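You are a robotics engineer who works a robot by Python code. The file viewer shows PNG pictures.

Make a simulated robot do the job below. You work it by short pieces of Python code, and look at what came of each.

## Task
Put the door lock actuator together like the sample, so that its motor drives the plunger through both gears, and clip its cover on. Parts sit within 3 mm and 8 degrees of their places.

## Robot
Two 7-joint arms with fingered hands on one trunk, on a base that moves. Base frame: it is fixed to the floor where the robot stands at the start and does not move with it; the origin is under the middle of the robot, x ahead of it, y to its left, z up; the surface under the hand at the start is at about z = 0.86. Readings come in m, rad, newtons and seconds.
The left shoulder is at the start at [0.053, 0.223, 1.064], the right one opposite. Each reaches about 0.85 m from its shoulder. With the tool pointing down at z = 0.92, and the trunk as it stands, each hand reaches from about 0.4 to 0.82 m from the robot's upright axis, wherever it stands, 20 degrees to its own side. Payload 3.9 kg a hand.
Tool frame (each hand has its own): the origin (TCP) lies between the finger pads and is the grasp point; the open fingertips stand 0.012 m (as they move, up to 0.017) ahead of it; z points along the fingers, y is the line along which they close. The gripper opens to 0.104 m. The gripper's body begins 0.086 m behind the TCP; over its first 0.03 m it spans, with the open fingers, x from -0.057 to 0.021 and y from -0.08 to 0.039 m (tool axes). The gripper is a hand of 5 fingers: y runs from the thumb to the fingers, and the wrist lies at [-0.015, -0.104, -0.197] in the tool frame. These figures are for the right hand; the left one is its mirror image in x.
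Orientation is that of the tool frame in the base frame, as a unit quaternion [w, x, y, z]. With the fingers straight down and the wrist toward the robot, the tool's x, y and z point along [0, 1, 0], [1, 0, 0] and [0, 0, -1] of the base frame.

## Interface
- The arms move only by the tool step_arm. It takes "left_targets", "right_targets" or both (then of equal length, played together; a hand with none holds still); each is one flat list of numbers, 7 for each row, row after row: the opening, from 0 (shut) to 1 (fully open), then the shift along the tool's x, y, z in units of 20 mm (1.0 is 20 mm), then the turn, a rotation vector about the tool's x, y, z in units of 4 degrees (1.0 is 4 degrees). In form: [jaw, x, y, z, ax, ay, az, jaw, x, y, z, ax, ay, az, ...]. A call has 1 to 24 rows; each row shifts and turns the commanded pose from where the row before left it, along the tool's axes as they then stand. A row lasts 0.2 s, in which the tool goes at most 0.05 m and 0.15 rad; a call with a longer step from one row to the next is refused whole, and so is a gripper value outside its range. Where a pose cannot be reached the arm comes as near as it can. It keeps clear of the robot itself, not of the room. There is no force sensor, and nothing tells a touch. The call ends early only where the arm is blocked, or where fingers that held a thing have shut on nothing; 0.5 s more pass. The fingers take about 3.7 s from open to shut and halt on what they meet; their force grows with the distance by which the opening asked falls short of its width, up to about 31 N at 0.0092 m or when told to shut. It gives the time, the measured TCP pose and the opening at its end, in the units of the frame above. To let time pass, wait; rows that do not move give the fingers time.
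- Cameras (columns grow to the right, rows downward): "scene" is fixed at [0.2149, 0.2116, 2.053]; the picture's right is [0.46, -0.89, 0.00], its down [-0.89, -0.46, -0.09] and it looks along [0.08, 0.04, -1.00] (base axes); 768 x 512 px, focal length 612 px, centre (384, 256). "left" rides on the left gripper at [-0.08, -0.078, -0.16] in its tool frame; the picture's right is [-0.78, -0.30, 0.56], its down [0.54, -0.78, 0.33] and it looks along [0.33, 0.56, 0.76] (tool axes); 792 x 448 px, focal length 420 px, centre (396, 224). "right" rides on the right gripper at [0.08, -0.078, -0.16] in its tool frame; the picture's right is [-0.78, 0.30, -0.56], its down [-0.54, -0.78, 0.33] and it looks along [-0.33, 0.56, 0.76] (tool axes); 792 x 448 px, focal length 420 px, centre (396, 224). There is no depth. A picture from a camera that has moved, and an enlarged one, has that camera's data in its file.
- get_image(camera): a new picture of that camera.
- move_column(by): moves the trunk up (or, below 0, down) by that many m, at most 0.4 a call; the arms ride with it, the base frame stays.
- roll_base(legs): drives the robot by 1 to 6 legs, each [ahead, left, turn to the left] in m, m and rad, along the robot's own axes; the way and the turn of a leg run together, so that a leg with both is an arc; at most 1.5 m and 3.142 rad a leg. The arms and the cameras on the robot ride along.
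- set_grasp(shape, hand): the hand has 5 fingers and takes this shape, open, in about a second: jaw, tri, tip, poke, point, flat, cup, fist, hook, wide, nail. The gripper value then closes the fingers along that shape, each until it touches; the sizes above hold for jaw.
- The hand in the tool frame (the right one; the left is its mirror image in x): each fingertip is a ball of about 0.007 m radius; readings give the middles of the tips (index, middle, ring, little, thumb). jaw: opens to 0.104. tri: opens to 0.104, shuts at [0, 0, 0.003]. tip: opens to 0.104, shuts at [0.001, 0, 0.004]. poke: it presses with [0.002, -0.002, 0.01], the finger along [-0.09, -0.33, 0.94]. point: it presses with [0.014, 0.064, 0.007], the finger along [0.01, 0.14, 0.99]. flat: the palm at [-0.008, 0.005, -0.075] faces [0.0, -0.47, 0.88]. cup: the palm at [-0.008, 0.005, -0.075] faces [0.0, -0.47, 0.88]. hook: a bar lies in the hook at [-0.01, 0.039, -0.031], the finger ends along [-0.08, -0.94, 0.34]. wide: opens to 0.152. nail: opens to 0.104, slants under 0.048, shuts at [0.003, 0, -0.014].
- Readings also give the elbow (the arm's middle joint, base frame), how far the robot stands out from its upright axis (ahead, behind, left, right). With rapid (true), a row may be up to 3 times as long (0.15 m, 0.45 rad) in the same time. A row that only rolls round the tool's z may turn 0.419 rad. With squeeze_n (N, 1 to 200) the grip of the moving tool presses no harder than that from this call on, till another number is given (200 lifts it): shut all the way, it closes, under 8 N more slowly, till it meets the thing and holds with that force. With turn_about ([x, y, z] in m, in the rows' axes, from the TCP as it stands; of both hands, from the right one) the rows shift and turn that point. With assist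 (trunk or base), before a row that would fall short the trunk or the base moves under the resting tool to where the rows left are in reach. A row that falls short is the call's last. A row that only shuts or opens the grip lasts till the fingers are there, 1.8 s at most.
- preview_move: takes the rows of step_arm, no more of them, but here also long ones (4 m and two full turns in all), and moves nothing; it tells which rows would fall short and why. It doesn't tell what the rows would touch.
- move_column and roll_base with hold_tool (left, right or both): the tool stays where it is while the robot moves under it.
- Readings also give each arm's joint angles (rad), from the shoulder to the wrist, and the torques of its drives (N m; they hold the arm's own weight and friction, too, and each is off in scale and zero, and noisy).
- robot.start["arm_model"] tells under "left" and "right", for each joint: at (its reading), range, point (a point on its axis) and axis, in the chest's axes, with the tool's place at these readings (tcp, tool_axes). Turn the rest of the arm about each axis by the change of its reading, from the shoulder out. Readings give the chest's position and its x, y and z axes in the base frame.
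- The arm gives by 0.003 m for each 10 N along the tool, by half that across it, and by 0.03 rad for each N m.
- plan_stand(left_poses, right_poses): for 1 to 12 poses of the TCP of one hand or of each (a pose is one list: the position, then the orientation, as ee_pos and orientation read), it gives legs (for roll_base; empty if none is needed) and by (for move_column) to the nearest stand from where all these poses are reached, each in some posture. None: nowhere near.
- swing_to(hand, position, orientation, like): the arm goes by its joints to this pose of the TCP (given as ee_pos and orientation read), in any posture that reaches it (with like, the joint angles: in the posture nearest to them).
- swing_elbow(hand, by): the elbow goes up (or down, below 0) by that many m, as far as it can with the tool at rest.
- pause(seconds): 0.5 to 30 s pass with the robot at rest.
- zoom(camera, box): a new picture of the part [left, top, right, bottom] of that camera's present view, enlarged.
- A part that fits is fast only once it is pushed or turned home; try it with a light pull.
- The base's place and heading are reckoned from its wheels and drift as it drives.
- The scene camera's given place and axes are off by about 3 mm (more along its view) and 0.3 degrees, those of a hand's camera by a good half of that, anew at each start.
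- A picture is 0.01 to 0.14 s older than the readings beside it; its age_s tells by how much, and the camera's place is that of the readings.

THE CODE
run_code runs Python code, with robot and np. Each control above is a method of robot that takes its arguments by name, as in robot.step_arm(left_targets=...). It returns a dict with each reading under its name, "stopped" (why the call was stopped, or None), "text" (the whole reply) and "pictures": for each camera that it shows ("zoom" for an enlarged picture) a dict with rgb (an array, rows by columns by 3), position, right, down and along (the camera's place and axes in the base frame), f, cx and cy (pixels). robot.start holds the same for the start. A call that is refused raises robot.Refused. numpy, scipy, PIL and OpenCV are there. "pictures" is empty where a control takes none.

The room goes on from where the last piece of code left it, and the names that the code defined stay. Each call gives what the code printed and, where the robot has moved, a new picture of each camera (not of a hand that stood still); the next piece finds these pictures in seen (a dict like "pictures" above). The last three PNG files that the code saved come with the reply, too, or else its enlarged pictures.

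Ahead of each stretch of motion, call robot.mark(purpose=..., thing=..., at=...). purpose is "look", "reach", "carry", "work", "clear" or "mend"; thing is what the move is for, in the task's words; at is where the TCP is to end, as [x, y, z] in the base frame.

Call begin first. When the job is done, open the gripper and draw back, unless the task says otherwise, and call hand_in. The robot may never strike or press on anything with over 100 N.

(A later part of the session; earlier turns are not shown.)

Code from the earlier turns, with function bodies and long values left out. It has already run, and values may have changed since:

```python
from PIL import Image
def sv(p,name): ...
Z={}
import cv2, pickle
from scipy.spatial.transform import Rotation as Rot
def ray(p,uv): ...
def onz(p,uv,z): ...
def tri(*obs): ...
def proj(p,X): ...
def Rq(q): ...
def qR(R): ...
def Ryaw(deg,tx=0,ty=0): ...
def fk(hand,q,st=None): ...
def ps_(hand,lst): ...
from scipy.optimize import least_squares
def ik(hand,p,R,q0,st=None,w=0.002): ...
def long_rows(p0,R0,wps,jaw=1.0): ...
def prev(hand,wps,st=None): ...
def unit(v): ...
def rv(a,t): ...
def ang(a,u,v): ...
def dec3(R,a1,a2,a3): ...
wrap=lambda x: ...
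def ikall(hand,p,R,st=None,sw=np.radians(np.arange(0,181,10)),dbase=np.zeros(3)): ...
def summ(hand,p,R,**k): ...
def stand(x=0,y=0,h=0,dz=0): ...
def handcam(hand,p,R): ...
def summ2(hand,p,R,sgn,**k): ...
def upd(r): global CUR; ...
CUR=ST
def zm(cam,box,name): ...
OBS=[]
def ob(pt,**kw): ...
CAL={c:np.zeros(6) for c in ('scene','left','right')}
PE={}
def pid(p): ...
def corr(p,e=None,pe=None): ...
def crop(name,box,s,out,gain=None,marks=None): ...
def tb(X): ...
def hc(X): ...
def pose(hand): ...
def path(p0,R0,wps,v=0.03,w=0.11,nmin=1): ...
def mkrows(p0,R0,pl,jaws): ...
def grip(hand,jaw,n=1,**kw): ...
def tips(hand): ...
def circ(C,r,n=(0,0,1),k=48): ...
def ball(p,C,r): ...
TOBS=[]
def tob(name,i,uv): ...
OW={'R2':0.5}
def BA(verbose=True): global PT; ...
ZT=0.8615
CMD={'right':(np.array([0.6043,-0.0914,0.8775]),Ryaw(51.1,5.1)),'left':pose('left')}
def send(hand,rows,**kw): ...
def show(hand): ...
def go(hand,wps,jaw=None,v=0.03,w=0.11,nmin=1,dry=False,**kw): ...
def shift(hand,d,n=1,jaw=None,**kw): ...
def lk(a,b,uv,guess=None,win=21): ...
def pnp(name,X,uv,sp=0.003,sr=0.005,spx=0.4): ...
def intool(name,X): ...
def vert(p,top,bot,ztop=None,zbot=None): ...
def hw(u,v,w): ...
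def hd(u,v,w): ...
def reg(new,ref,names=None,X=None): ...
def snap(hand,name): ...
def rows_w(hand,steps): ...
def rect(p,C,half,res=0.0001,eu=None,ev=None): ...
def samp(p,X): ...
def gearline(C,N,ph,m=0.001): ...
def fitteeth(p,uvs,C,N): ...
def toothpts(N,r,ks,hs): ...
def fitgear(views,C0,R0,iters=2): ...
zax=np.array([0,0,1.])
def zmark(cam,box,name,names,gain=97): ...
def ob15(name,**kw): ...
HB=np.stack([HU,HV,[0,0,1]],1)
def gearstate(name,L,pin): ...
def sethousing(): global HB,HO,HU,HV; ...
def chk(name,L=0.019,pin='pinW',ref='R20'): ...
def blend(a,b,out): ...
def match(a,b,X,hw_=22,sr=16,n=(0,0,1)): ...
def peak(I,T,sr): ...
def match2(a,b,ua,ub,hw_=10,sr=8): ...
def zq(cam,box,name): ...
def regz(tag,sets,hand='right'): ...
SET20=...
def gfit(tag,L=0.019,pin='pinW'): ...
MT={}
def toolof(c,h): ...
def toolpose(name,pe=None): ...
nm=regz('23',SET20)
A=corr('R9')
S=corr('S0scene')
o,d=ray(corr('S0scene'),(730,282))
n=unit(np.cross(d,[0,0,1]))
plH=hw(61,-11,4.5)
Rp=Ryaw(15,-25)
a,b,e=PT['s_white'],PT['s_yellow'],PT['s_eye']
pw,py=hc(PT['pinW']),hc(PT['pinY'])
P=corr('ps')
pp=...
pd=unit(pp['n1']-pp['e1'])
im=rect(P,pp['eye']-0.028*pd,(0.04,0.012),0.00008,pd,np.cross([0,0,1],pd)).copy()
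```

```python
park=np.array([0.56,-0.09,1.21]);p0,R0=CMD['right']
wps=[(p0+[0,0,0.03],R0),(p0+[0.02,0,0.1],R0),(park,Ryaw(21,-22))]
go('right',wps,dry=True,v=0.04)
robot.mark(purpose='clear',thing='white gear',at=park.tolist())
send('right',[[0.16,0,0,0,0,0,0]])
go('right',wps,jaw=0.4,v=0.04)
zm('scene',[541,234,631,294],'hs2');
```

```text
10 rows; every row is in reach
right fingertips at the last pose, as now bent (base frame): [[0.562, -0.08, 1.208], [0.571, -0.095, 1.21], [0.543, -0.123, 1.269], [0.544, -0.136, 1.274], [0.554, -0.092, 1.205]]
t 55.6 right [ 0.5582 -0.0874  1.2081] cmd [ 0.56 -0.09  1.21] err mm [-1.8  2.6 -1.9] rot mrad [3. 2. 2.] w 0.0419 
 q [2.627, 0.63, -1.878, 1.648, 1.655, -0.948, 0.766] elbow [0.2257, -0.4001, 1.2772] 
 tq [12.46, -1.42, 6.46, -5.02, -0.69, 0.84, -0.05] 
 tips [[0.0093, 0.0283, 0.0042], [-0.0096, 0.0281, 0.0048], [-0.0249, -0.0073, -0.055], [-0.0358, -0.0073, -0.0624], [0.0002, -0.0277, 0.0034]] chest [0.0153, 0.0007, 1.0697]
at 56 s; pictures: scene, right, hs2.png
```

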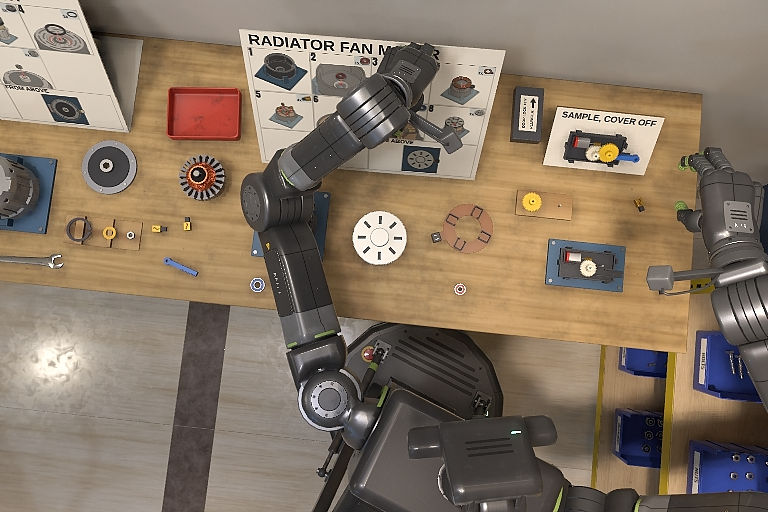

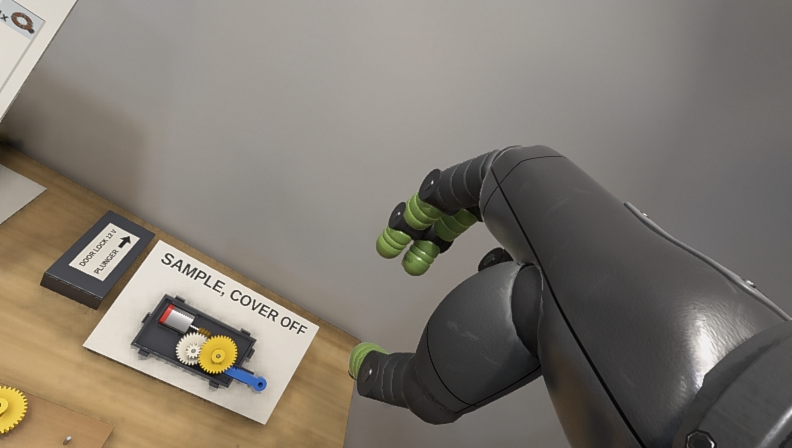

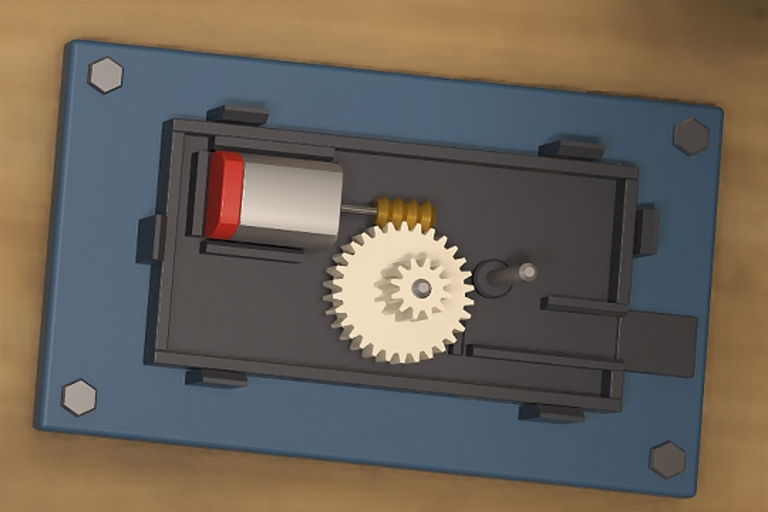

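```python
plg=pp['eye']-0.011*pd
robot.mark(purpose='reach',thing='plunger',at=[float(plg[0]),float(plg[1]),0.873])
r=upd(robot.roll_base(legs=[[0,0,0.72]]));print(r['text'])
r=upd(robot.set_grasp(shape='tri',hand='left'))
CMD['left']=pose('left');CMD['right']=pose('right');show('left')
```

```text
t: 57.8
left_ee_pos: [0.1824, 0.5904, 1.119]
left_orientation: [0.001, 0.408, 0.913, -0.001]
left_width: 0.1037
left_shape: jaw
left_fingertips: [[-0.0062, 0.0578, 0.003], [0.0113, 0.0599, 0.0041], [0.0277, 0.0594, 0.0], [0.0431, 0.0579, -0.0189], [0.0003, -0.0586, 0.002]]
left_joint angles: [1.669, 0.784, -0.571, 1.627, 1.075, -2.009, 0.487]
left_joint torques: [13.43, -1.44, 3.57, 0.73, -0.36, 0.96, -0.03]
left_elbow: [-0.0774, 0.5276, 1.0662]
right_ee_pos: [0.4746, 0.3064, 1.2083]
right_orientation: [0.043, 0.231, 0.954, 0.185]
right_width: 0.0419
right_shape: tri
right_fingertips: [[0.0093, 0.0283, 0.0042], [-0.0096, 0.0281, 0.0048], [-0.0249, -0.0073, -0.055], [-0.0358, -0.0073, -0.0624], [0.0002, -0.0277, 0.0034]]
right_joint angles: [2.627, 0.628, -1.88, 1.648, 1.655, -0.948, 0.766]
right_joint torques: [11.9, -1.95, 6.79, -5.5, -0.73, 0.76, -0.05]
right_elbow: [0.4348, -0.1462, 1.2767]
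trunk travel left (down, up): [-0.188, 0.203]
robot x, y, heading: [-0.0022, -0.0013, 0.732]
stands out: [0.61, 0.419, 0.527, 0.474]
chest position: [0.0097, 0.0099, 1.0707]
chest axes: [[0.7376, 0.6585, -0.1495], [-0.6661, 0.7459, -0.0012], [0.1107, 0.1005, 0.9888]]
t 58.7 left [0.1823 0.5901 1.1193] cmd [0.1823 0.5901 1.1193] err mm [0. 0. 0.] rot mrad [0. 0. 0.] w 0.1023 
 q [1.669, 0.784, -0.571, 1.627, 1.075, -2.011, 0.487] elbow [-0.0774, 0.5276, 1.0662] 
 tq [14.01, -0.66, 3.98, 0.34, -0.31, 0.88, -0.06] 
 tips [[-0.009, 0.0585, 0.0038], [0.009, 0.0591, 0.0045], [0.0258, -0.0076, -0.0489], [0.0357, -0.0094, -0.0558], [0.0003, -0.0586, 0.002]] chest [0.0101, 0.0094, 1.0707]
at 59 s; pictures: scene, right, left
```

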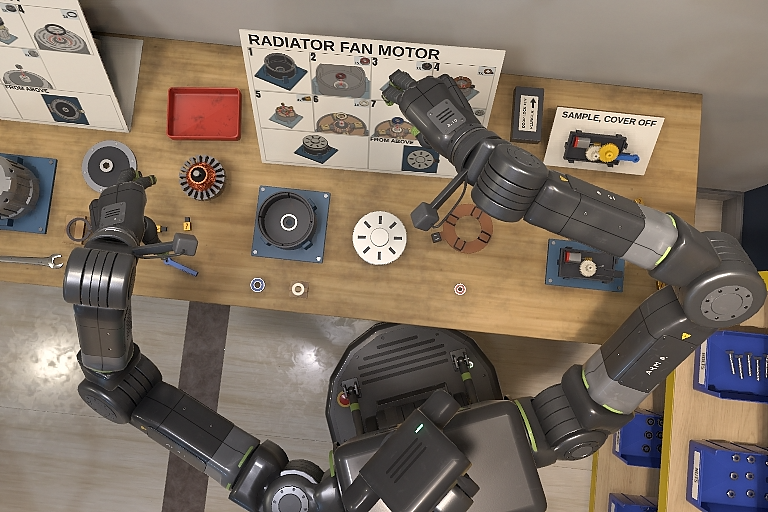

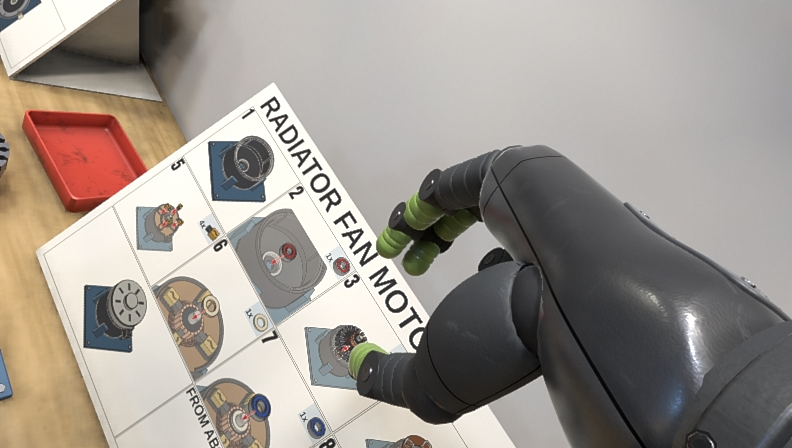

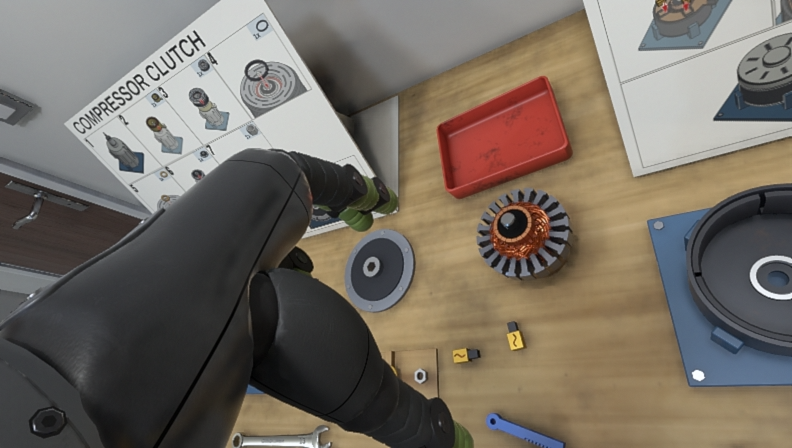

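```python
snap('left','L1');zm('left',[440,348,616,448],'p1')
print(onz(corr('L1'),(492.5,421.5),0.871),pp['eye'],onz(corr('L1'),(659,226),0.8715),onz(corr('S0scene'),(263.5,189),0.8715))
off=onz(corr('L1'),(492.5,421.5),0.871)-pp['eye'];print(off)
Rp=Ryaw(3.3,-3)
gp=plg+off*[1,1,0];gp[2]=0.8725
p0,R0=CMD['left']
wps=[(gp+[0.01,0,0.09],Ryaw(8,-3)),(gp+[0,0,0.03],Rp)]
go('left',wps,dry=True);
```

```text
[0.109  0.6289 0.871 ] [0.1082 0.6271 0.871 ] [0.3164 0.5274 0.8715] [0.3178 0.5264 0.8715]
[0.0008 0.0017 0.    ]
10 rows; every row is in reach
left fingertips at the last pose, as now bent (base frame): [[0.169, 0.611, 0.904], [0.169, 0.629, 0.903], [0.098, 0.641, 0.953], [0.096, 0.653, 0.959], [0.052, 0.613, 0.898]]
at 59 s; pictures: scene, p1.png
```

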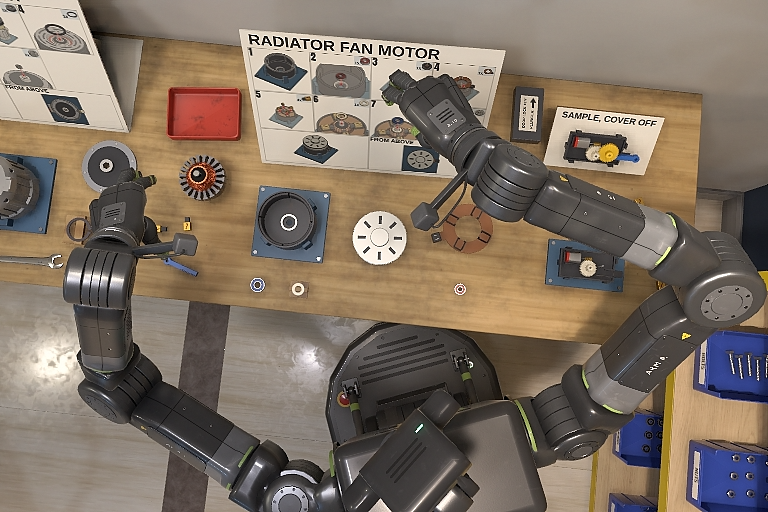

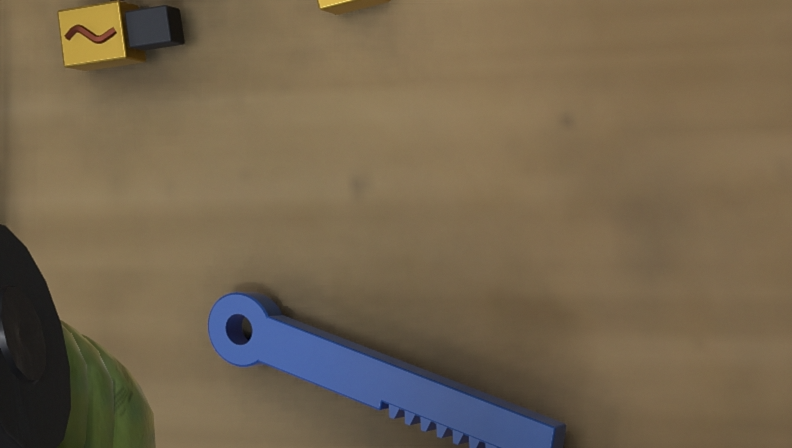

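```python
go('left',wps,jaw=0.23)
snap('left','L2');zm('left',[360,265,536,365],'p2');zm('scene',[146,243,218,291],'p2s');
```

```text
t 62.6 left [0.1099 0.6177 0.9044] cmd [0.1096 0.6179 0.9025] err mm [ 0.3 -0.2  1.9] rot mrad [-4.  1. -3.] w 0.023 
 q [0.934, 1.321, -0.536, 1.74, 1.689, -1.206, -0.379] elbow [-0.2608, 0.4866, 1.0119] 
 tq [9.4, 8.05, 6.59, 0.85, 0.38, 0.8, 0.01] 
 tips [[-0.0077, 0.0183, 0.0044], [0.0093, 0.0184, 0.0036], [0.0253, -0.0073, -0.0547], [0.0369, -0.009, -0.0622], [-0.0002, -0.0214, 0.003]] chest [0.0092, 0.0094, 1.071]
at 63 s; pictures: scene, left, p2.png, p2s.png
```

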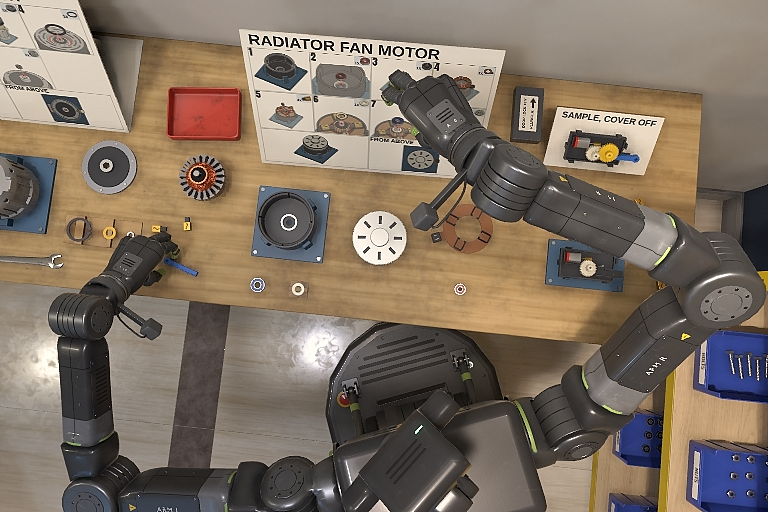

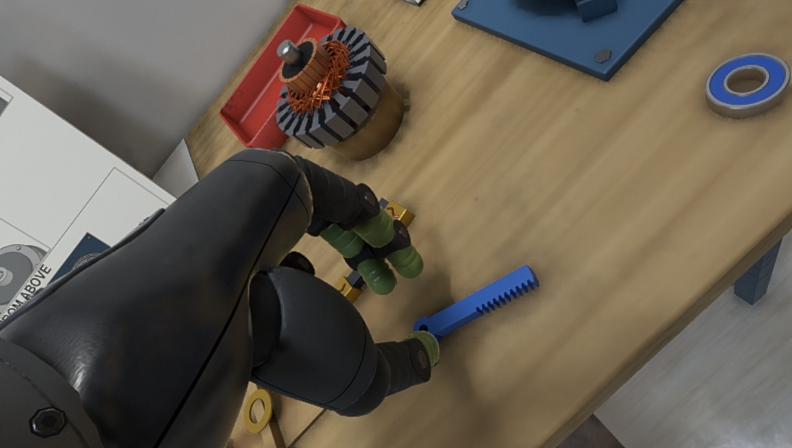

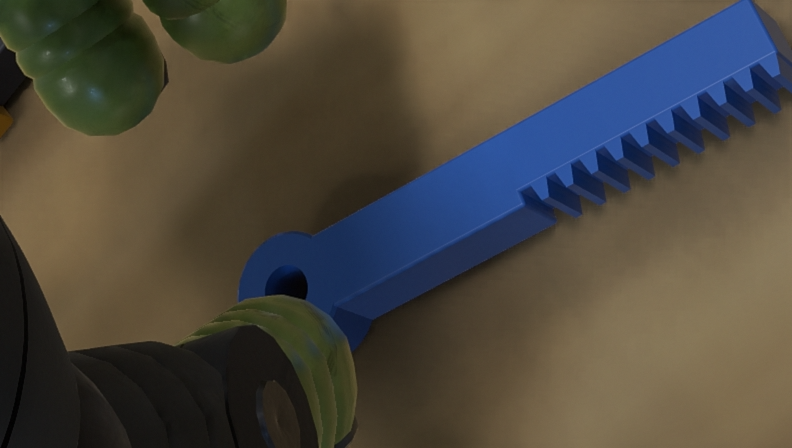

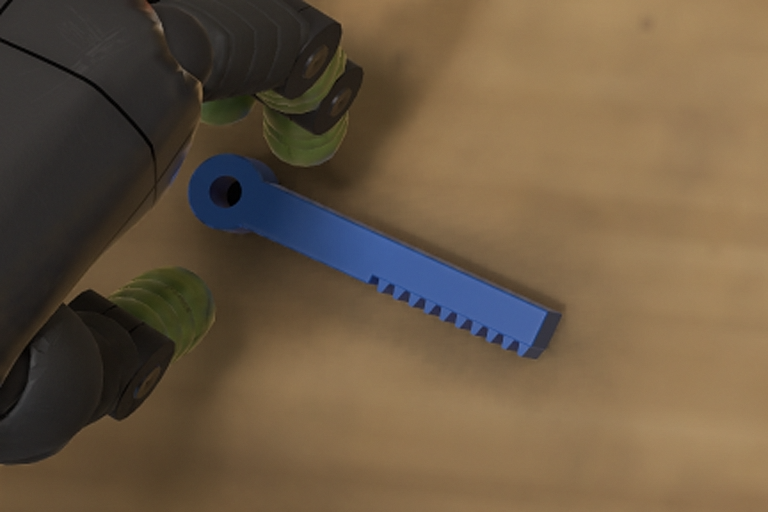

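```python
SO={}
def sid(p):
    h=round(p['st']['robot x, y, heading'][2],1);return None if (p['cam']=='scene' or abs(h)<0.05) else h
def corr(p,e=None,pe=None,so=None):
    if isinstance(p,str): p=Z[p]
    e=CAL[p['cam']] if e is None else e
    if pe is None: pe=PE.get(pid(p),np.zeros(6))
    if so is None: so=SO.get(sid(p),np.zeros(4))
    e=e+pe;Rz=rv(zax,so[3])
    M=Rz@np.stack([p['right'],p['down'],p['along']],1);M2=M@Rot.from_rotvec(e[3:]).as_matrix()
    return dict(position=Rz@p['position']+so[:3]+M@e[:3],right=M2[:,0],down=M2[:,1],along=M2[:,2],f=p['f'],cx=p['cx'],cy=p['cy'],rgb=p['rgb'])
MT['left']=(MT['left'][0],np.diag([-1,1,1])@MT['right'][1]@np.diag([-1,1,1]))
def BA(verbose=()):
    global PT
    cnt={}
    for o in OBS: cnt[o[1]]=cnt.get(o[1],0)+1
    O=[o for o in OBS if cnt[o[1]]>1]
    names=sorted({o[1] for o in O});pids=sorted({pid(Z[o[0]]) for o in O}-{None});sids=sorted({sid(Z[o[0]]) for o in O}-{None})
    X0=np.array([tri(*[(corr(o[0]),o[2]) for o in O if o[1]==n])[0] for n in names])
    cams=['scene','left','right'];sg=np.r_[[.003,.003,.005]+[.005]*3,([.0018]*3+[.003]*3)*2,([.0008]*3+[.0012]*3)*len(pids),[.004,.004,.001,.008]*len(sids)];n0=len(sg);n1=18+6*len(pids)
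    pics=sorted({o[0] for o in O});grp={k:([names.index(o[1]) for o in O if o[0]==k],np.array([o[2] for o in O if o[0]==k])) for k in pics};O=[o for k in pics for o in O if o[0]==k]
    def f(x):
        e=x[:n0]*sg;X=X0+x[n0:].reshape(-1,3)*1e-3;res=[]
        for k in pics:
            p=Z[k];i=cams.index(p['cam']);j=pids.index(pid(p)) if pid(p) else None;m=sids.index(sid(p)) if sid(p) else None
            c=corr(p,e[6*i:6*i+6],e[18+6*j:24+6*j] if j is not None else np.zeros(6),e[n1+4*m:n1+4*m+4] if m is not None else np.zeros(4))
            res.append(((proj(c,X[grp[k][0]])-grp[k][1])/OW.get(k,1.2)).ravel())
        for k,i,uv in TOBS:
            p=Z[k];h=p['cam'];ci=cams.index(h);c=corr(p,e[6*ci:6*ci+6],np.zeros(6),np.zeros(4));tp,tR=toolof(p,h)
            res.append((proj(c,tp+tR@p['st'][h+'_fingertips'][i])-uv)/(0.0008*p['f']/0.2))
        return np.r_[np.concatenate(res),x[:n0]]
    s=least_squares(f,np.zeros(n0+X0.size),loss='soft_l1',f_scale=2,max_nfev=25)
    e=s.x[:n0]*sg
    for i,c in enumerate(cams): CAL[c]=e[6*i:6*i+6]
    for j,p in enumerate(pids): PE[p]=e[18+6*j:24+6*j]
    for m,k in enumerate(sids): SO[k]=e[n1+4*m:n1+4*m+4]
    PT=dict(zip(names,X0+s.x[n0:].reshape(-1,3)*1e-3))
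    r=s.fun[:2*len(O)].reshape(-1,2)*1.2
    print('rms',np.sqrt((r**2).mean()).round(2),'big',[(o[0],o[1],x.round(1)) for o,x in zip(O,r) if np.abs(x).max()>3],'tips',s.fun[2*len(O):-n0].round(1));print({k:(v*1000).round(1).tolist() for k,v in CAL.items()},SO);print({k:(PE[k]*1000).round(1).tolist() for k in pids})
    for n in verbose: print(n,PT[n])
    sethousing()
ob('p_eye',ps=(225.5,191.5),p1=(238.5,329),p2=(286,287));ob('p_n1',ps=(263,183),p1=(268.5,317),p2=(312,236));ob('p_n2',ps=(243,225),p1=(257,361),p2=(336,307))
ob('p_t0',ps=(370,282),p1=(380,409),p2=(525,204));ob('p_e1',ps=(547,311),p1=(555,426),p2=(750,-2))
ob('spot2',ps=(402,60),p1=(357,185));ob('spot3',ps=(646,22),p1=(567,121),L2=(475,199))
ob('fb1',L1=(698,375),L2=(603,56));ob('fb2',L1=(659,226),L2=(463,4));ob('rot',L1=(508,219),L2=(285,48))
tob('p2',1,(101,73));tob('p2',0,(222,-2));tob('p2',4,(282,372))
tob('w16',0,(484,24));tob('w16',1,(612,106));tob('w16',4,(439,383))
BA(['p_eye','p_n1','p_n2','p_t0','p_e1','spot3','spot','h_FL','pinY','yellow'])
p,R=toolpose('p2');print(p,CMD['left'][0],Rot.from_matrix(R@CMD['left'][1].T).as_rotvec())
print('thick',vert(corr('p2'),(525,204),(556,223),PT['p_t0'][2]))
for n,a,b in [('index',(305,124),(222,-2)),('thumb',(172,309),(282,372))]:
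    X,e=tri((corr('p2s'),a),(corr('p2'),b));print(n,X,e,intool('p2',X))
```

```text
rms 0.6 big [('w1', 'bBR', array([ 3.2, -0.1]))] tips [-0.4 -1.  -0.4 -0.3  0.9  1.1 -0.5 -0.1  0.1 -0.1  0.1  0.3 -0.5  0.3 -0.7 -0.5  0.5 -0.7]
{'scene': [0.9, -0.4, -1.9, -0.2, 1.1, 7.1], 'left': [0.2, -1.0, 0.6, 0.4, 1.3, -2.1], 'right': [-0.9, -0.2, -2.7, 0.1, 0.1, -1.3]} {0.7: array([-0.0001, -0.0013,  0.    ,  0.002 ])}
{('left', 0.0): [0.1, -0.2, 0.3, -0.0, 0.1, -0.1], ('left', 58.7): [-0.0, -0.3, 0.1, 0.2, -0.1, -0.4], ('left', 62.6): [0.2, 0.1, -0.2, -0.0, 0.3, 0.2], ('right', 0.0): [0.2, 0.5, -1.0, -0.4, -0.5, -0.9], ('right', 7.7): [-0.6, -0.1, 0.7, -1.0, 0.1, 0.5], ('right', 11.0): [-0.4, -0.9, -0.4, 0.4, -0.3, -0.0], ('right', 12.3): [0.4, -0.6, 0.4, 0.0, 0.1, 0.7], ('right', 27.4): [-0.4, 0.6, -0.2, -0.1, -0.0, -0.3], ('right', 41.4): [0.4, 0.5, 0.1, 0.1, 0.2, -0.9], ('right', 48.1): [0.7, 0.8, -0.2, 0.5, 0.7, 0.8]}
p_eye [0.1078 0.627  0.8711]
p_n1 [0.1122 0.622  0.8707]
p_n2 [0.1035 0.622  0.8699]
p_t0 [0.1049 0.5964 0.87  ]
p_e1 [0.115  0.5649 0.8697]
spot3 [0.169  0.5765 0.8619]
spot [ 0.6476 -0.1208  0.8596]
h_FL [ 0.4751 -0.0424  0.8776]
pinY [ 0.4756 -0.1236  0.8964]
yellow [0.5286 0.0476 0.8927]
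[0.1089 0.6166 0.9043] [0.1096 0.6179 0.9025] [-0.0043 -0.0014  0.0002]
thick (np.float64(-8.51), array([ 1.2, -2.2]))
index [0.1274 0.6098 0.9016] [np.float64(0.0), np.float64(0.0)] [-0.0079  0.0179  0.0037]
thumb [0.0878 0.6152 0.9005] [np.float64(0.21), np.float64(0.21)] [-0.0002 -0.0213  0.0027]
at 63 s; pictures: none, as the robot has not moved
```

```python
go('left',[(CMD['left'][0]+[0.0004,-0.0006,-0.0326],Rp)],nmin=5)
send('left',[[0,0,0,0,0,0,0]],squeeze_n=8);show('left')
snap('left','L3');zm('left',[360,215,571,335],'p3');zm('scene',[146,243,218,291],'p3s');
```

```text
t 64.1 left [0.1107 0.6169 0.8738] cmd [0.11   0.6173 0.8699] err mm [ 0.7 -0.4  3.9] rot mrad [-3. -0.  0.] w 0.0229 
 q [0.859, 1.326, -0.552, 1.749, 1.676, -1.121, -0.4] elbow [-0.2664, 0.4867, 1.0075] 
 tq [6.79, 6.55, 4.32, 0.26, -0.06, 0.65, -0.11] 
 tips [[-0.0077, 0.0183, 0.0044], [0.0093, 0.0184, 0.0036], [0.0253, -0.0073, -0.0547], [0.0369, -0.009, -0.0622], [0.0001, -0.02, 0.0037]] chest [0.0103, 0.0102, 1.0714]
t 65.8 left [0.1104 0.6164 0.8728] cmd [0.11   0.6173 0.8699] err mm [ 0.4 -0.9  2.9] rot mrad [-3.  3.  0.] w 0.0053 
 q [0.857, 1.326, -0.552, 1.747, 1.676, -1.121, -0.401] elbow [-0.2664, 0.4867, 1.0075] 
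 tq [6.61, 7.4, 5.09, 0.58, 0.24, 0.88, -0.16] 
 tips [[-0.0095, 0.0087, 0.0039], [0.0077, 0.0075, 0.0035], [0.0256, -0.0067, -0.0601], [0.0365, -0.0081, -0.0659], [0.0006, -0.0122, 0.0031]] chest [0.0102, 0.0102, 1.0713]
at 66 s; pictures: scene, left, p3.png, p3s.png
```

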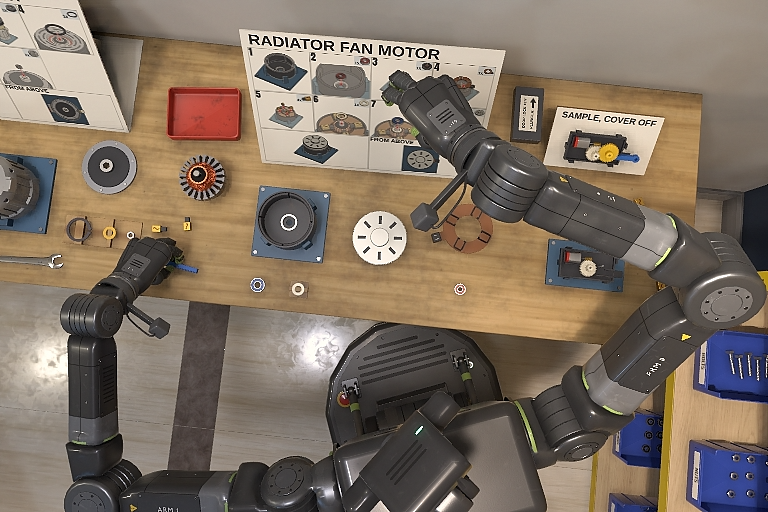

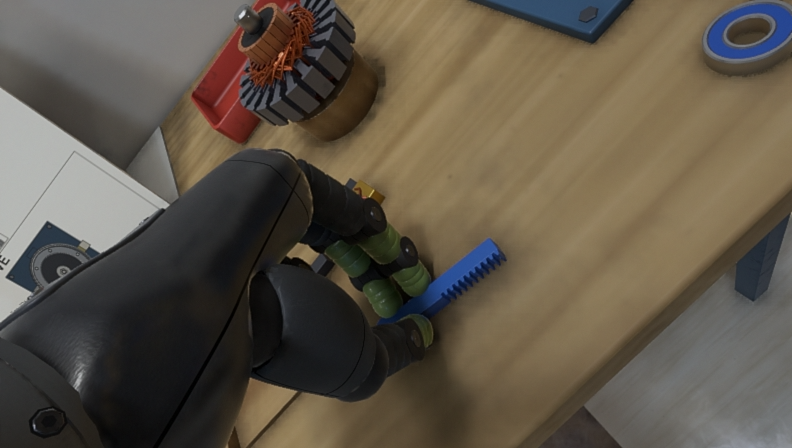

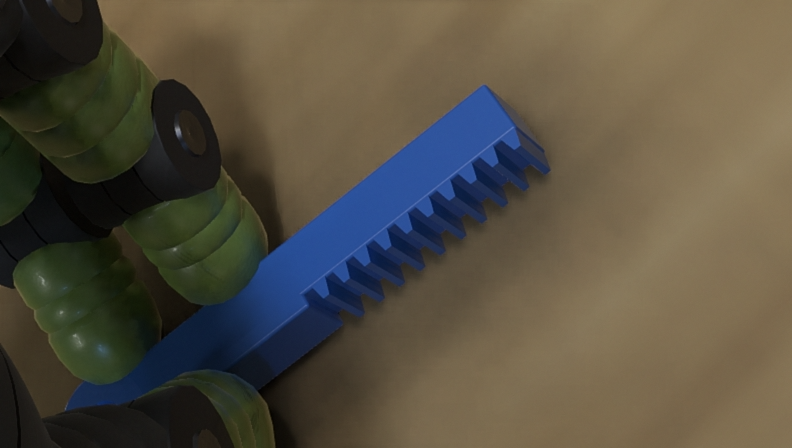

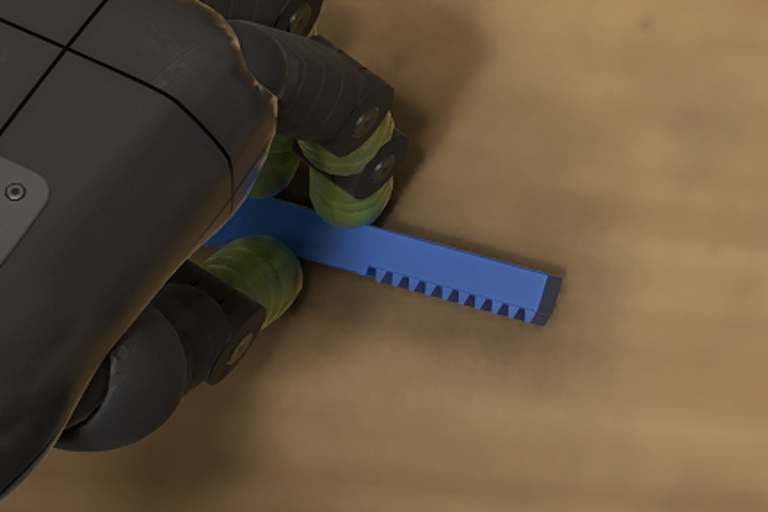

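```python
robot.mark(purpose='carry',thing='plunger',at=hw(70,-11,5).tolist())
p0=CMD['left'][0]
go('left',[(p0+[0,0,0.03],Rp)],v=0.01)
snap('left','L4');zm('left',[360,215,571,335],'p4');zm('scene',[140,243,212,291],'p4s');
```

```text
t 67.1 left [0.1102 0.6162 0.9009] cmd [0.11   0.6173 0.8999] err mm [ 0.2 -1.1  1. ] rot mrad [-3. -0. -2.] w 0.0042 
 q [0.922, 1.319, -0.529, 1.747, 1.682, -1.201, -0.374] elbow [-0.2593, 0.4873, 1.0121] 
 tq [9.01, 7.06, 6.48, 0.44, 0.42, 0.88, 0.0] 
 tips [[-0.0095, 0.0087, 0.0039], [0.009, 0.0069, 0.0052], [0.0248, -0.005, -0.0647], [0.0368, -0.0061, -0.0695], [0.0006, -0.0122, 0.0031]] chest [0.0097, 0.0111, 1.0697]
at 67 s; pictures: scene, left, p4.png, p4s.png
```

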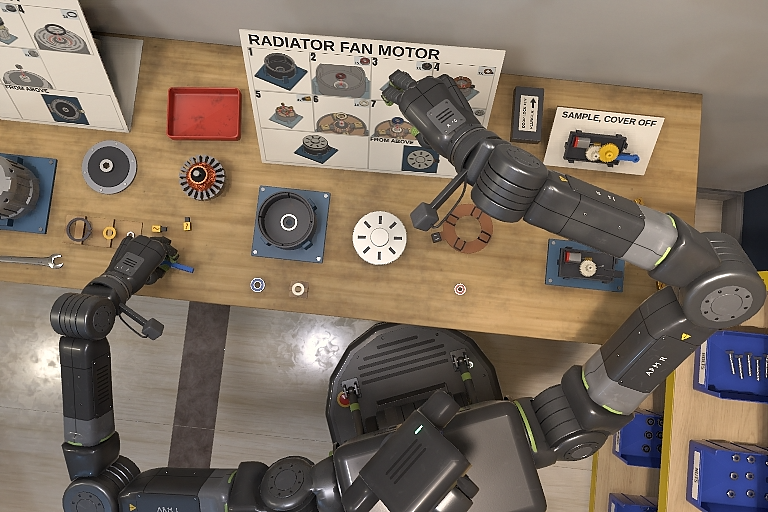

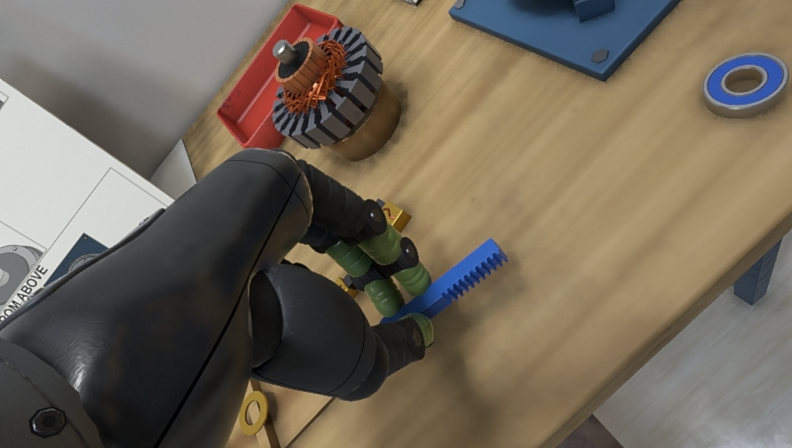

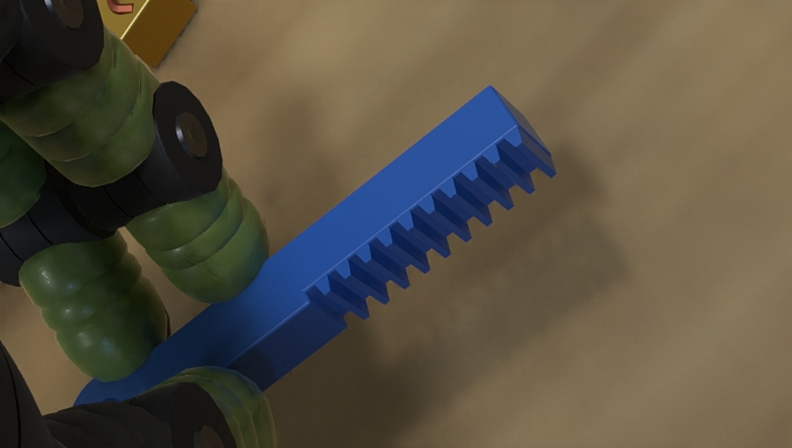

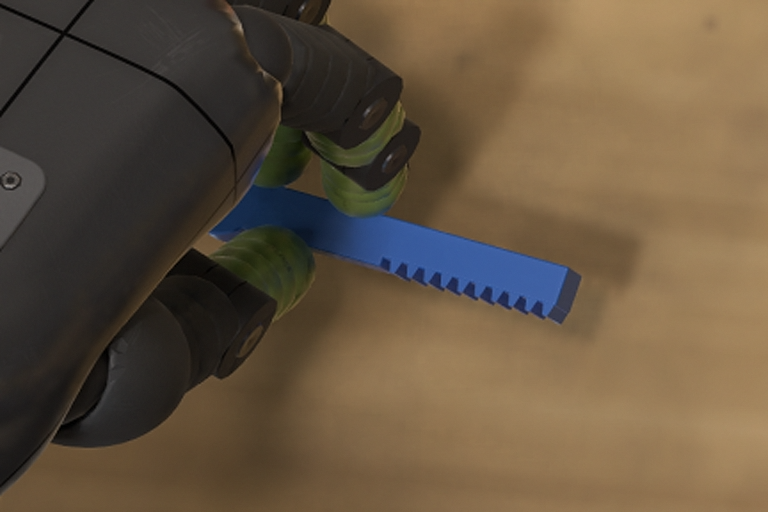

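```python
LN=['fb1','fb2','rot','spot3']
X=np.array([PT[n] for n in LN]+[onz(corr('L2'),u,z) for u,z in [((748,80),0.869),((606,79),0.865),((300,6),0.88),((184,139),0.862)]])
print(reg('L4','L2',X=X)[0]);print(reg('L3','L2',X=X[[0,2,3,4,5,7]])[0])
# plunger model: x toward the eye, y toward the teeth, z up, origin at the eye's top
tx_=-0.0618+0.00314*np.arange(10)
PMp=np.array([[-0.063,-0.0044,0],[-0.063,0.0029,0],[-0.0309,0.0044,0],[-0.0309,0.0044,-0.009],[tx_[0],0.0052,-0.009],[tx_[9],0.0052,-0.009],[tx_[0],0.0052,0],[tx_[9],0.0052,0]])
G0=rv(zax,np.radians(104))
C,G=fitgear([(corr('p3'),PMp[:6],np.array([(485,85),(515,127),(307,306),(341,327),(548,171),(361,315)]),1),(corr('p3s'),PMp[[0,2]],np.array([(548,274),(363,274)]),1)],PT['p_eye'],G0);print(C,np.degrees(Rot.from_matrix(G0.T@G).as_rotvec()))
C,G=fitgear([(corr('p4'),PMp[:6],np.array([(491,85),(518,125),(309,304),(346,328),(554,175),(366,317)]),1),(corr('p4s'),PMp[[0,2]],np.array([(568,266),(380,266)]),1)],C+[0,0,.028],G);print(C,np.degrees(Rot.from_matrix(G0.T@G).as_rotvec()))
crop('p4',(260,60,600,360),3,'a',99.5,marks=list(proj(corr('p4'),C+PMp@G.T)))
crop('p4s',(360,220,600,340),5,'b',99.5,marks=list(proj(corr('p4s'),C+PMp@G.T)))
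p,R=toolpose('p4');Cp=R.T@(C-p);Gp=R.T@G;print(Cp)
Rpl=HB@Gp.T;tpl=hw(81.3,-11,2.5)-Rpl@Cp;print(tpl,np.degrees(np.arctan2(Rpl[1,1],Rpl[0,1])),Rpl[:,2])
for h in (-15,-20,-25,-30):
  for dz in (0,0.04):
    print(h,end='');summ('left',tpl+[0,0,dz],Rpl,st=stand(h=h))
```

```text
res [0.1 0.1 0.2 0.2 0.1 0.1 0.2 0.2]
[0.11   0.6151 0.9018]
res [0.5 0.6 1.  6.2 0.7 0.6]
[0.1109 0.6153 0.8727]
rms 1.7732030591212893 sd [0.33 0.12 0.46 1.12 2.28 0.66]
[0.1042 0.6283 0.8713] [-1.465   0.494  -2.5037]
rms 1.2639675429255506 sd [0.31 0.13 0.52 1.15 1.99 0.68]
[0.1038 0.628  0.8994] [ 3.6721 -0.8045 -2.2583]
[ 0.0132 -0.0055  0.002 ]
[ 0.4787 -0.1699  0.8827] -167.54224199810497 [-0.1177 -0.0188 -0.9929]
-15    sw [60, 70, 80, 90, 100, 110, 120] best 110 [ 1.82 -0.1  -1.9   0.59  2.6  -1.8  -1.96] 0.21 [0.41 0.07 1.09]
-15    sw [70, 80, 90, 100, 110, 120] best 110 [ 1.88 -0.1  -1.87  0.57  2.63 -1.86 -1.92] 0.15 [0.4  0.07 1.11]
-20    sw [60, 70, 80, 90, 100, 110, 120] best 100 [ 1.79  0.1  -1.74  0.81  2.46 -1.74 -1.84] 0.27 [0.44 0.09 1.08]
-20    sw [60, 70, 80, 90, 100, 110, 120] best 100 [ 1.85  0.1  -1.72  0.8   2.5  -1.79 -1.8 ] 0.22 [0.44 0.09 1.1 ]
-25    sw [50, 60, 70, 80, 90, 100, 110, 120] best 100 [ 1.81  0.27 -1.75  0.98  2.47 -1.67 -1.78] 0.34 [0.46 0.11 1.09]
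-25    sw [60, 70, 80, 90, 100, 110, 120] best 100 [ 1.87  0.27 -1.73  0.97  2.51 -1.72 -1.74] 0.29 [0.46 0.11 1.11]
-30    sw [50, 60, 70, 80, 90, 100, 110, 120] best 100 [ 1.82  0.43 -1.76  1.12  2.47 -1.61 -1.74] 0.39 [0.48 0.12 1.09]
-30    sw [60, 70, 80, 90, 100, 110, 120] best 100 [ 1.89  0.42 -1.75  1.11  2.52 -1.66 -1.7 ] 0.34 [0.48 0.12 1.11]
at 67 s; pictures: a.png, b.png
```

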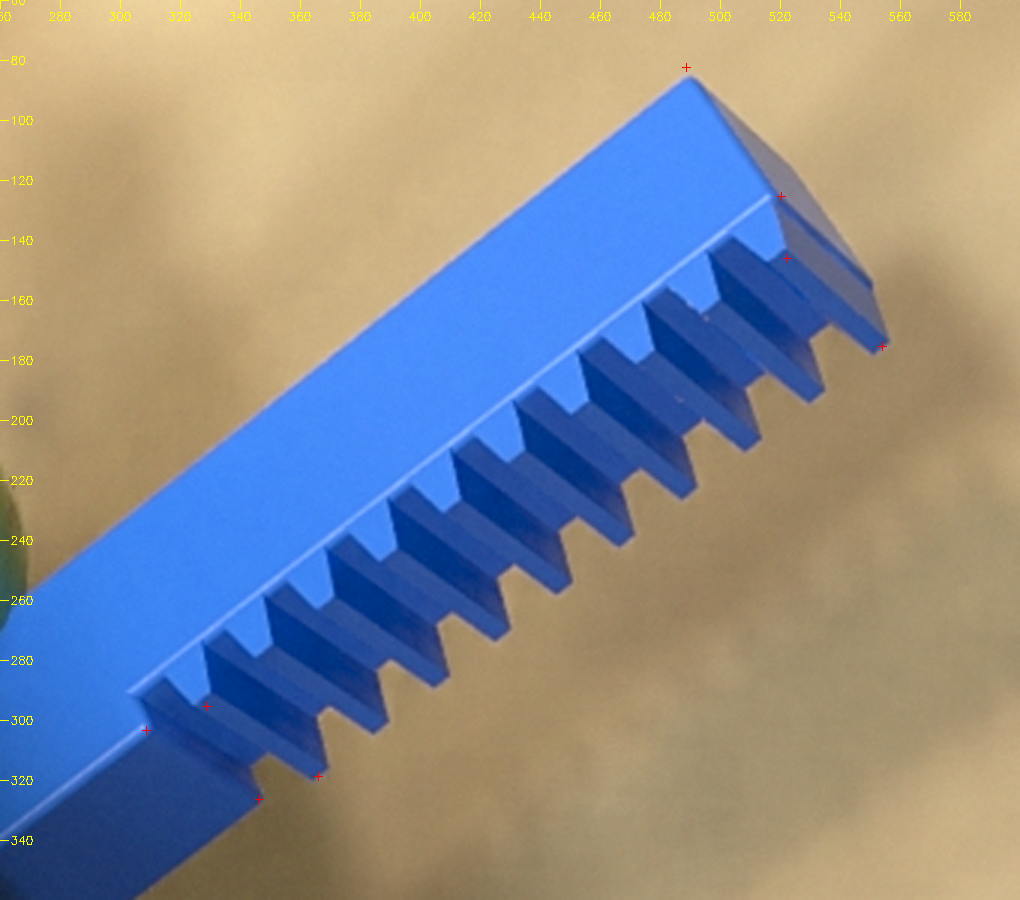

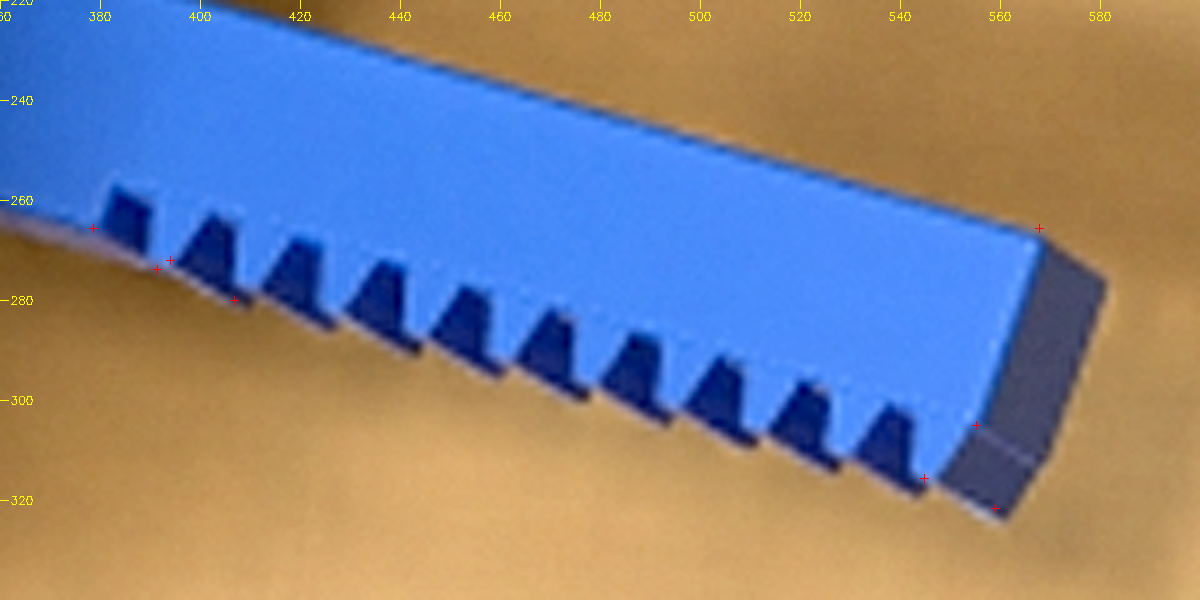

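```python
for nm_,p_,y_ in [('ypick',(0.529,0.048,0.894),-130),('yplace',(0.476,-0.124,0.9),-130),('ypick',(0.529,0.048,0.894),-110),('cov',(0.683,0.13,0.88),21.5),('covup',(0.683,0.13,0.95),21.5),('covH',(0.468,-0.1,0.9),-69)]:
    print(nm_,end='');summ('left',p_,Ryaw(y_),st=stand(h=-25))
h0=CUR['robot x, y, heading'][2];Rz=rv(zax,h0);p0=CMD['left'][0]
tgt=Rz@np.array([0.50,0.14,0.975]);print(tgt)
wps=[(p0+[0.03,-0.02,0.055],Ryaw(-5,-3)),((p0+tgt)/2*[1,1,0]+[0.005,0.01,0.975],Ryaw(-40,-3)),(tgt,Ryaw(np.degrees(h0)-125,-4))]
go('left',wps,dry=True);
```

```text
ypick    sw [50, 60, 70, 80, 90, 100, 110, 120] best 90 [ 1.81  1.06 -1.61  1.59  2.24 -1.44 -1.33] 0.56 [0.42 0.36 1.08]
   q2>90 sw [100, 110, 120, 130] best 110 [-0.9   2.17  0.91  1.59  2.52 -1.27 -1.52] 0.25 [0.41 0.34 1.15]
yplace    sw [30, 40, 50, 60, 70, 80, 90, 100, 110, 120, 130] best 90 [ 1.79  0.67 -1.56  1.56  2.16 -1.25 -1.01] 0.7 [0.46 0.24 1.08]
   q2>90 sw [110, 120] best 110 [-1.07  2.52  1.15  1.56  2.48 -1.06 -1.2 ] 0.04 [0.45 0.23 1.15]
ypick    sw [30, 40, 50, 60, 70, 80, 90, 100, 110] best 90 [ 1.83  1.17 -1.63  1.73  2.15 -1.23 -1.  ] 0.71 [0.4  0.38 1.08]
   q2>90 sw [100, 110, 120, 130] best 110 [-0.78  2.08  0.79  1.73  2.46 -1.03 -1.21] 0.38 [0.39 0.37 1.16]
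cov    sw [0, 10, 20, 30, 40, 50, 60, 70, 80, 90, 100, 110, 120] best 100 [ 2.02  1.05 -1.94  1.7   1.06 -1.39  1.53] 0.62 [0.41 0.36 1.11]
   q2>90 sw [100, 110, 120, 130, 140] best 120 [-0.75  2.24  0.66  1.7   1.24 -1.14  1.64] 0.33 [0.41 0.33 1.18]
covup    sw [50, 60, 70, 80, 90, 100, 110, 120] best 100 [ 2.23  1.02 -2.    1.67  1.19 -1.46  1.44] 0.55 [0.41 0.35 1.15]
   q2>90 sw [90, 100, 110, 120, 130, 140] best 110 [-0.72  2.19  0.86  1.67  1.29 -1.33  1.49] 0.38 [0.4  0.35 1.18]
covH    sw [20, 30, 40, 50, 60, 70, 80, 90, 100, 110, 120, 130] best 60 [ 1.22  0.72 -0.83  2.09  1.17 -1.48  0.36] 0.43 [0.44 0.27 0.95]
   q2>90 sw [100, 110, 120, 130] best 110 [-0.91  2.32  1.06  2.09  1.48 -0.73  0.57] 0.24 [0.43 0.3  1.17]
[0.2783 0.4383 0.975 ]
17 rows; every row is in reach
left fingertips at the last pose, as now bent (base frame): [[0.271, 0.427, 0.973], [0.289, 0.431, 0.972], [0.303, 0.449, 1.041], [0.314, 0.452, 1.046], [0.278, 0.449, 0.973]]
at 67 s; pictures: scene
```

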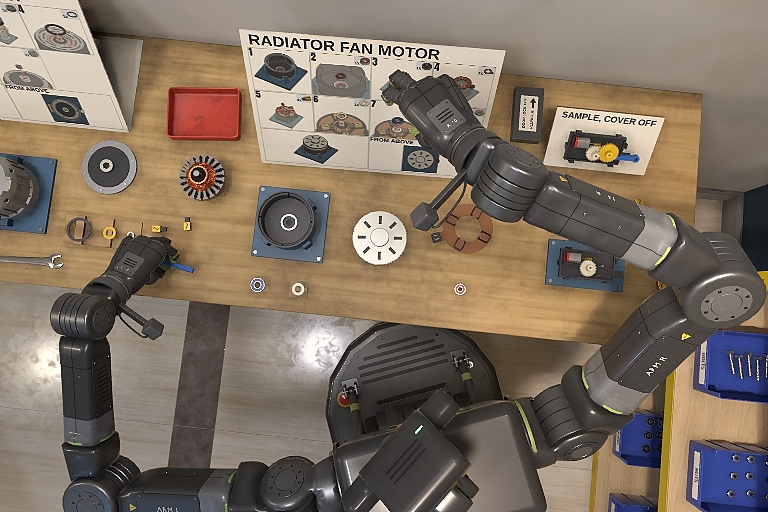

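```python
go('left',wps)
_,_,P=fk('left',CUR['left_joint angles'],CUR)
b0=tb(np.array([0.517,0.1694,0.872]));b1=tb(np.array([0.6614,0.2255,1.1251]));bn=unit([-(b1[2]-b0[2]),b1[1]-b0[1]])
for n,X in [('elbow',P[3]),('fore',P[4]),('wrist',P[5])]:
    r_=np.hypot(X[0],X[1]);print(n,X,r_,'board dist',bn@[r_-b0[1],X[2]-b0[2]])
zm('left',[360,215,571,335],'p5');
```

```text
t 71.7 left [0.2781 0.4371 0.9766] cmd [0.2783 0.4383 0.975 ] err mm [-0.2 -1.2  1.6] rot mrad [ 2. -4.  3.] w 0.0025 
 q [1.616, 0.541, -1.025, 1.26, 2.068, -1.873, -1.258] elbow [0.0025, 0.5103, 1.046] 
 tq [16.44, -0.65, 5.44, 0.99, 0.99, 0.3, -0.01] 
 tips [[-0.0081, 0.004, 0.0032], [0.0077, 0.0066, 0.0042], [0.0249, -0.0039, -0.0646], [0.0368, -0.0061, -0.0695], [-0.0004, -0.0068, 0.0015]] chest [0.0114, 0.0093, 1.0709]
elbow [0.0041 0.5071 1.0464] 0.5070947863860475 board dist 0.12165612607745453
fore [0.0919 0.5345 1.0826] 0.542347384118453 board dist 0.11047027633975644
wrist [0.2777 0.5514 1.1692] 0.6174171890824315 board dist 0.09164947246127635
at 72 s; pictures: scene, left, p5.png
```

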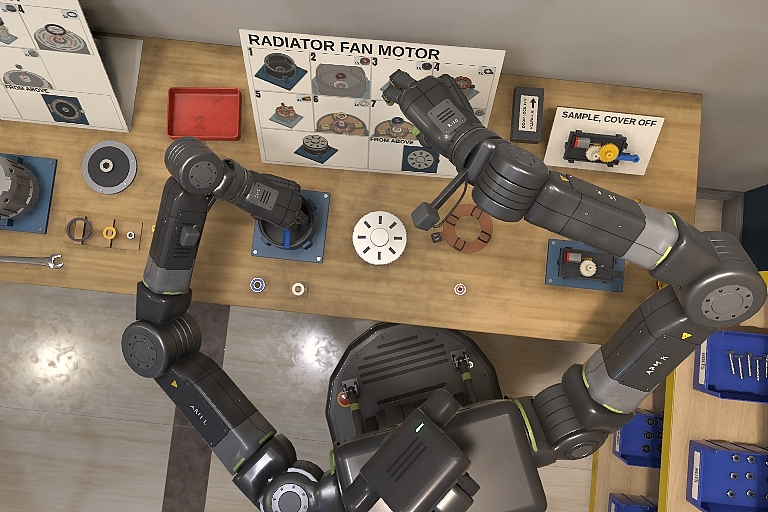

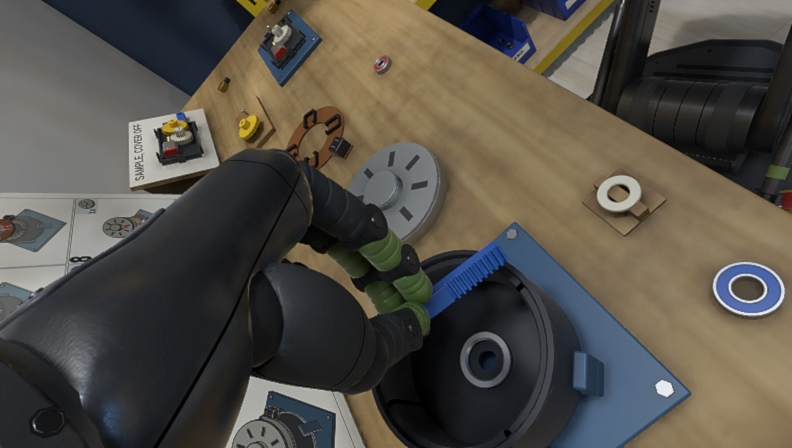

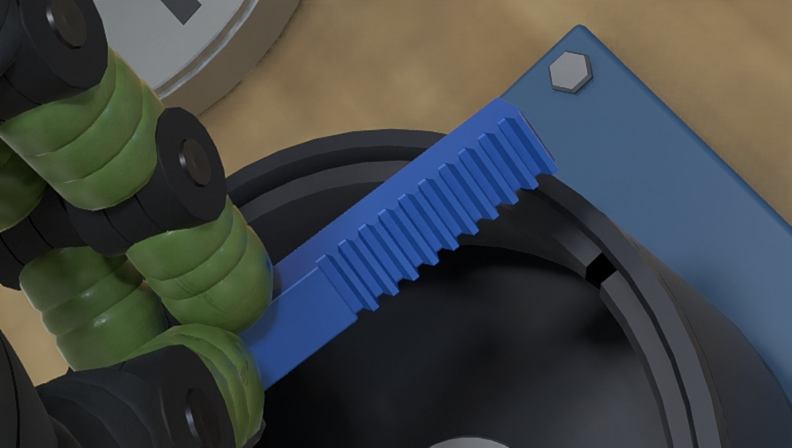

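```python
snap('left','L5');zm('left',[360,215,571,335],'p5b');zm('scene',[250,198,334,254],'p5s')
print([match2('p5','p5b',np.array(u,float),np.array(u,float))[0]-u for u in [(500,98),(317,267),(240,325)]])
p,R=toolpose('p5')
C,G=fitgear([(corr('p5'),PMp,np.array([(499,97),(517,108),(317,267),(355,318),(555,174),(377,307),(516,116),(339,255)]),1)],p+R@Cp,R@Gp@rv(np.array([1.,0,0]),0.5));
print(R.T@(C-p),np.degrees(Rot.from_matrix((R@Gp).T@G).as_rotvec()),G[:,2])
print('tips in plunger frame',((p+np.array(CUR['left_fingertips'])[[0,1,4]]@R.T-C)@G*1000).round(1))
print('before',((np.array(Z['p4']['st']['left_fingertips'])[[0,1,4]]-Cp)@Gp*1000).round(1))
crop('p5',(0,60,600,448),2,'a',99.5,marks=list(proj(corr('p5'),C+PMp@G.T)))
```

```text
[array([0.0137, 0.0124]), array([-0.0048, -0.0091]), array([ 0.0008, -0.1005])]
rms 1.4290148235481928 sd [0.57 0.76 1.5  2.02 2.13 1.33]
[ 0.0137 -0.0009  0.0083] [34.3997 -8.9593  9.7436] [ 0.0576 -0.6198  0.7826]
tips in plunger frame [[-20.5   6.9   7.4]
 [ -6.4  -0.7   8.2]
 [-10.4  13.    1.3]]
before [[-24.6 -10.9  -0. ]
 [ -6.  -12.   -1.7]
 [-11.5   8.3  -1.8]]
at 72 s; pictures: p5b.png, p5s.png, a.png
```

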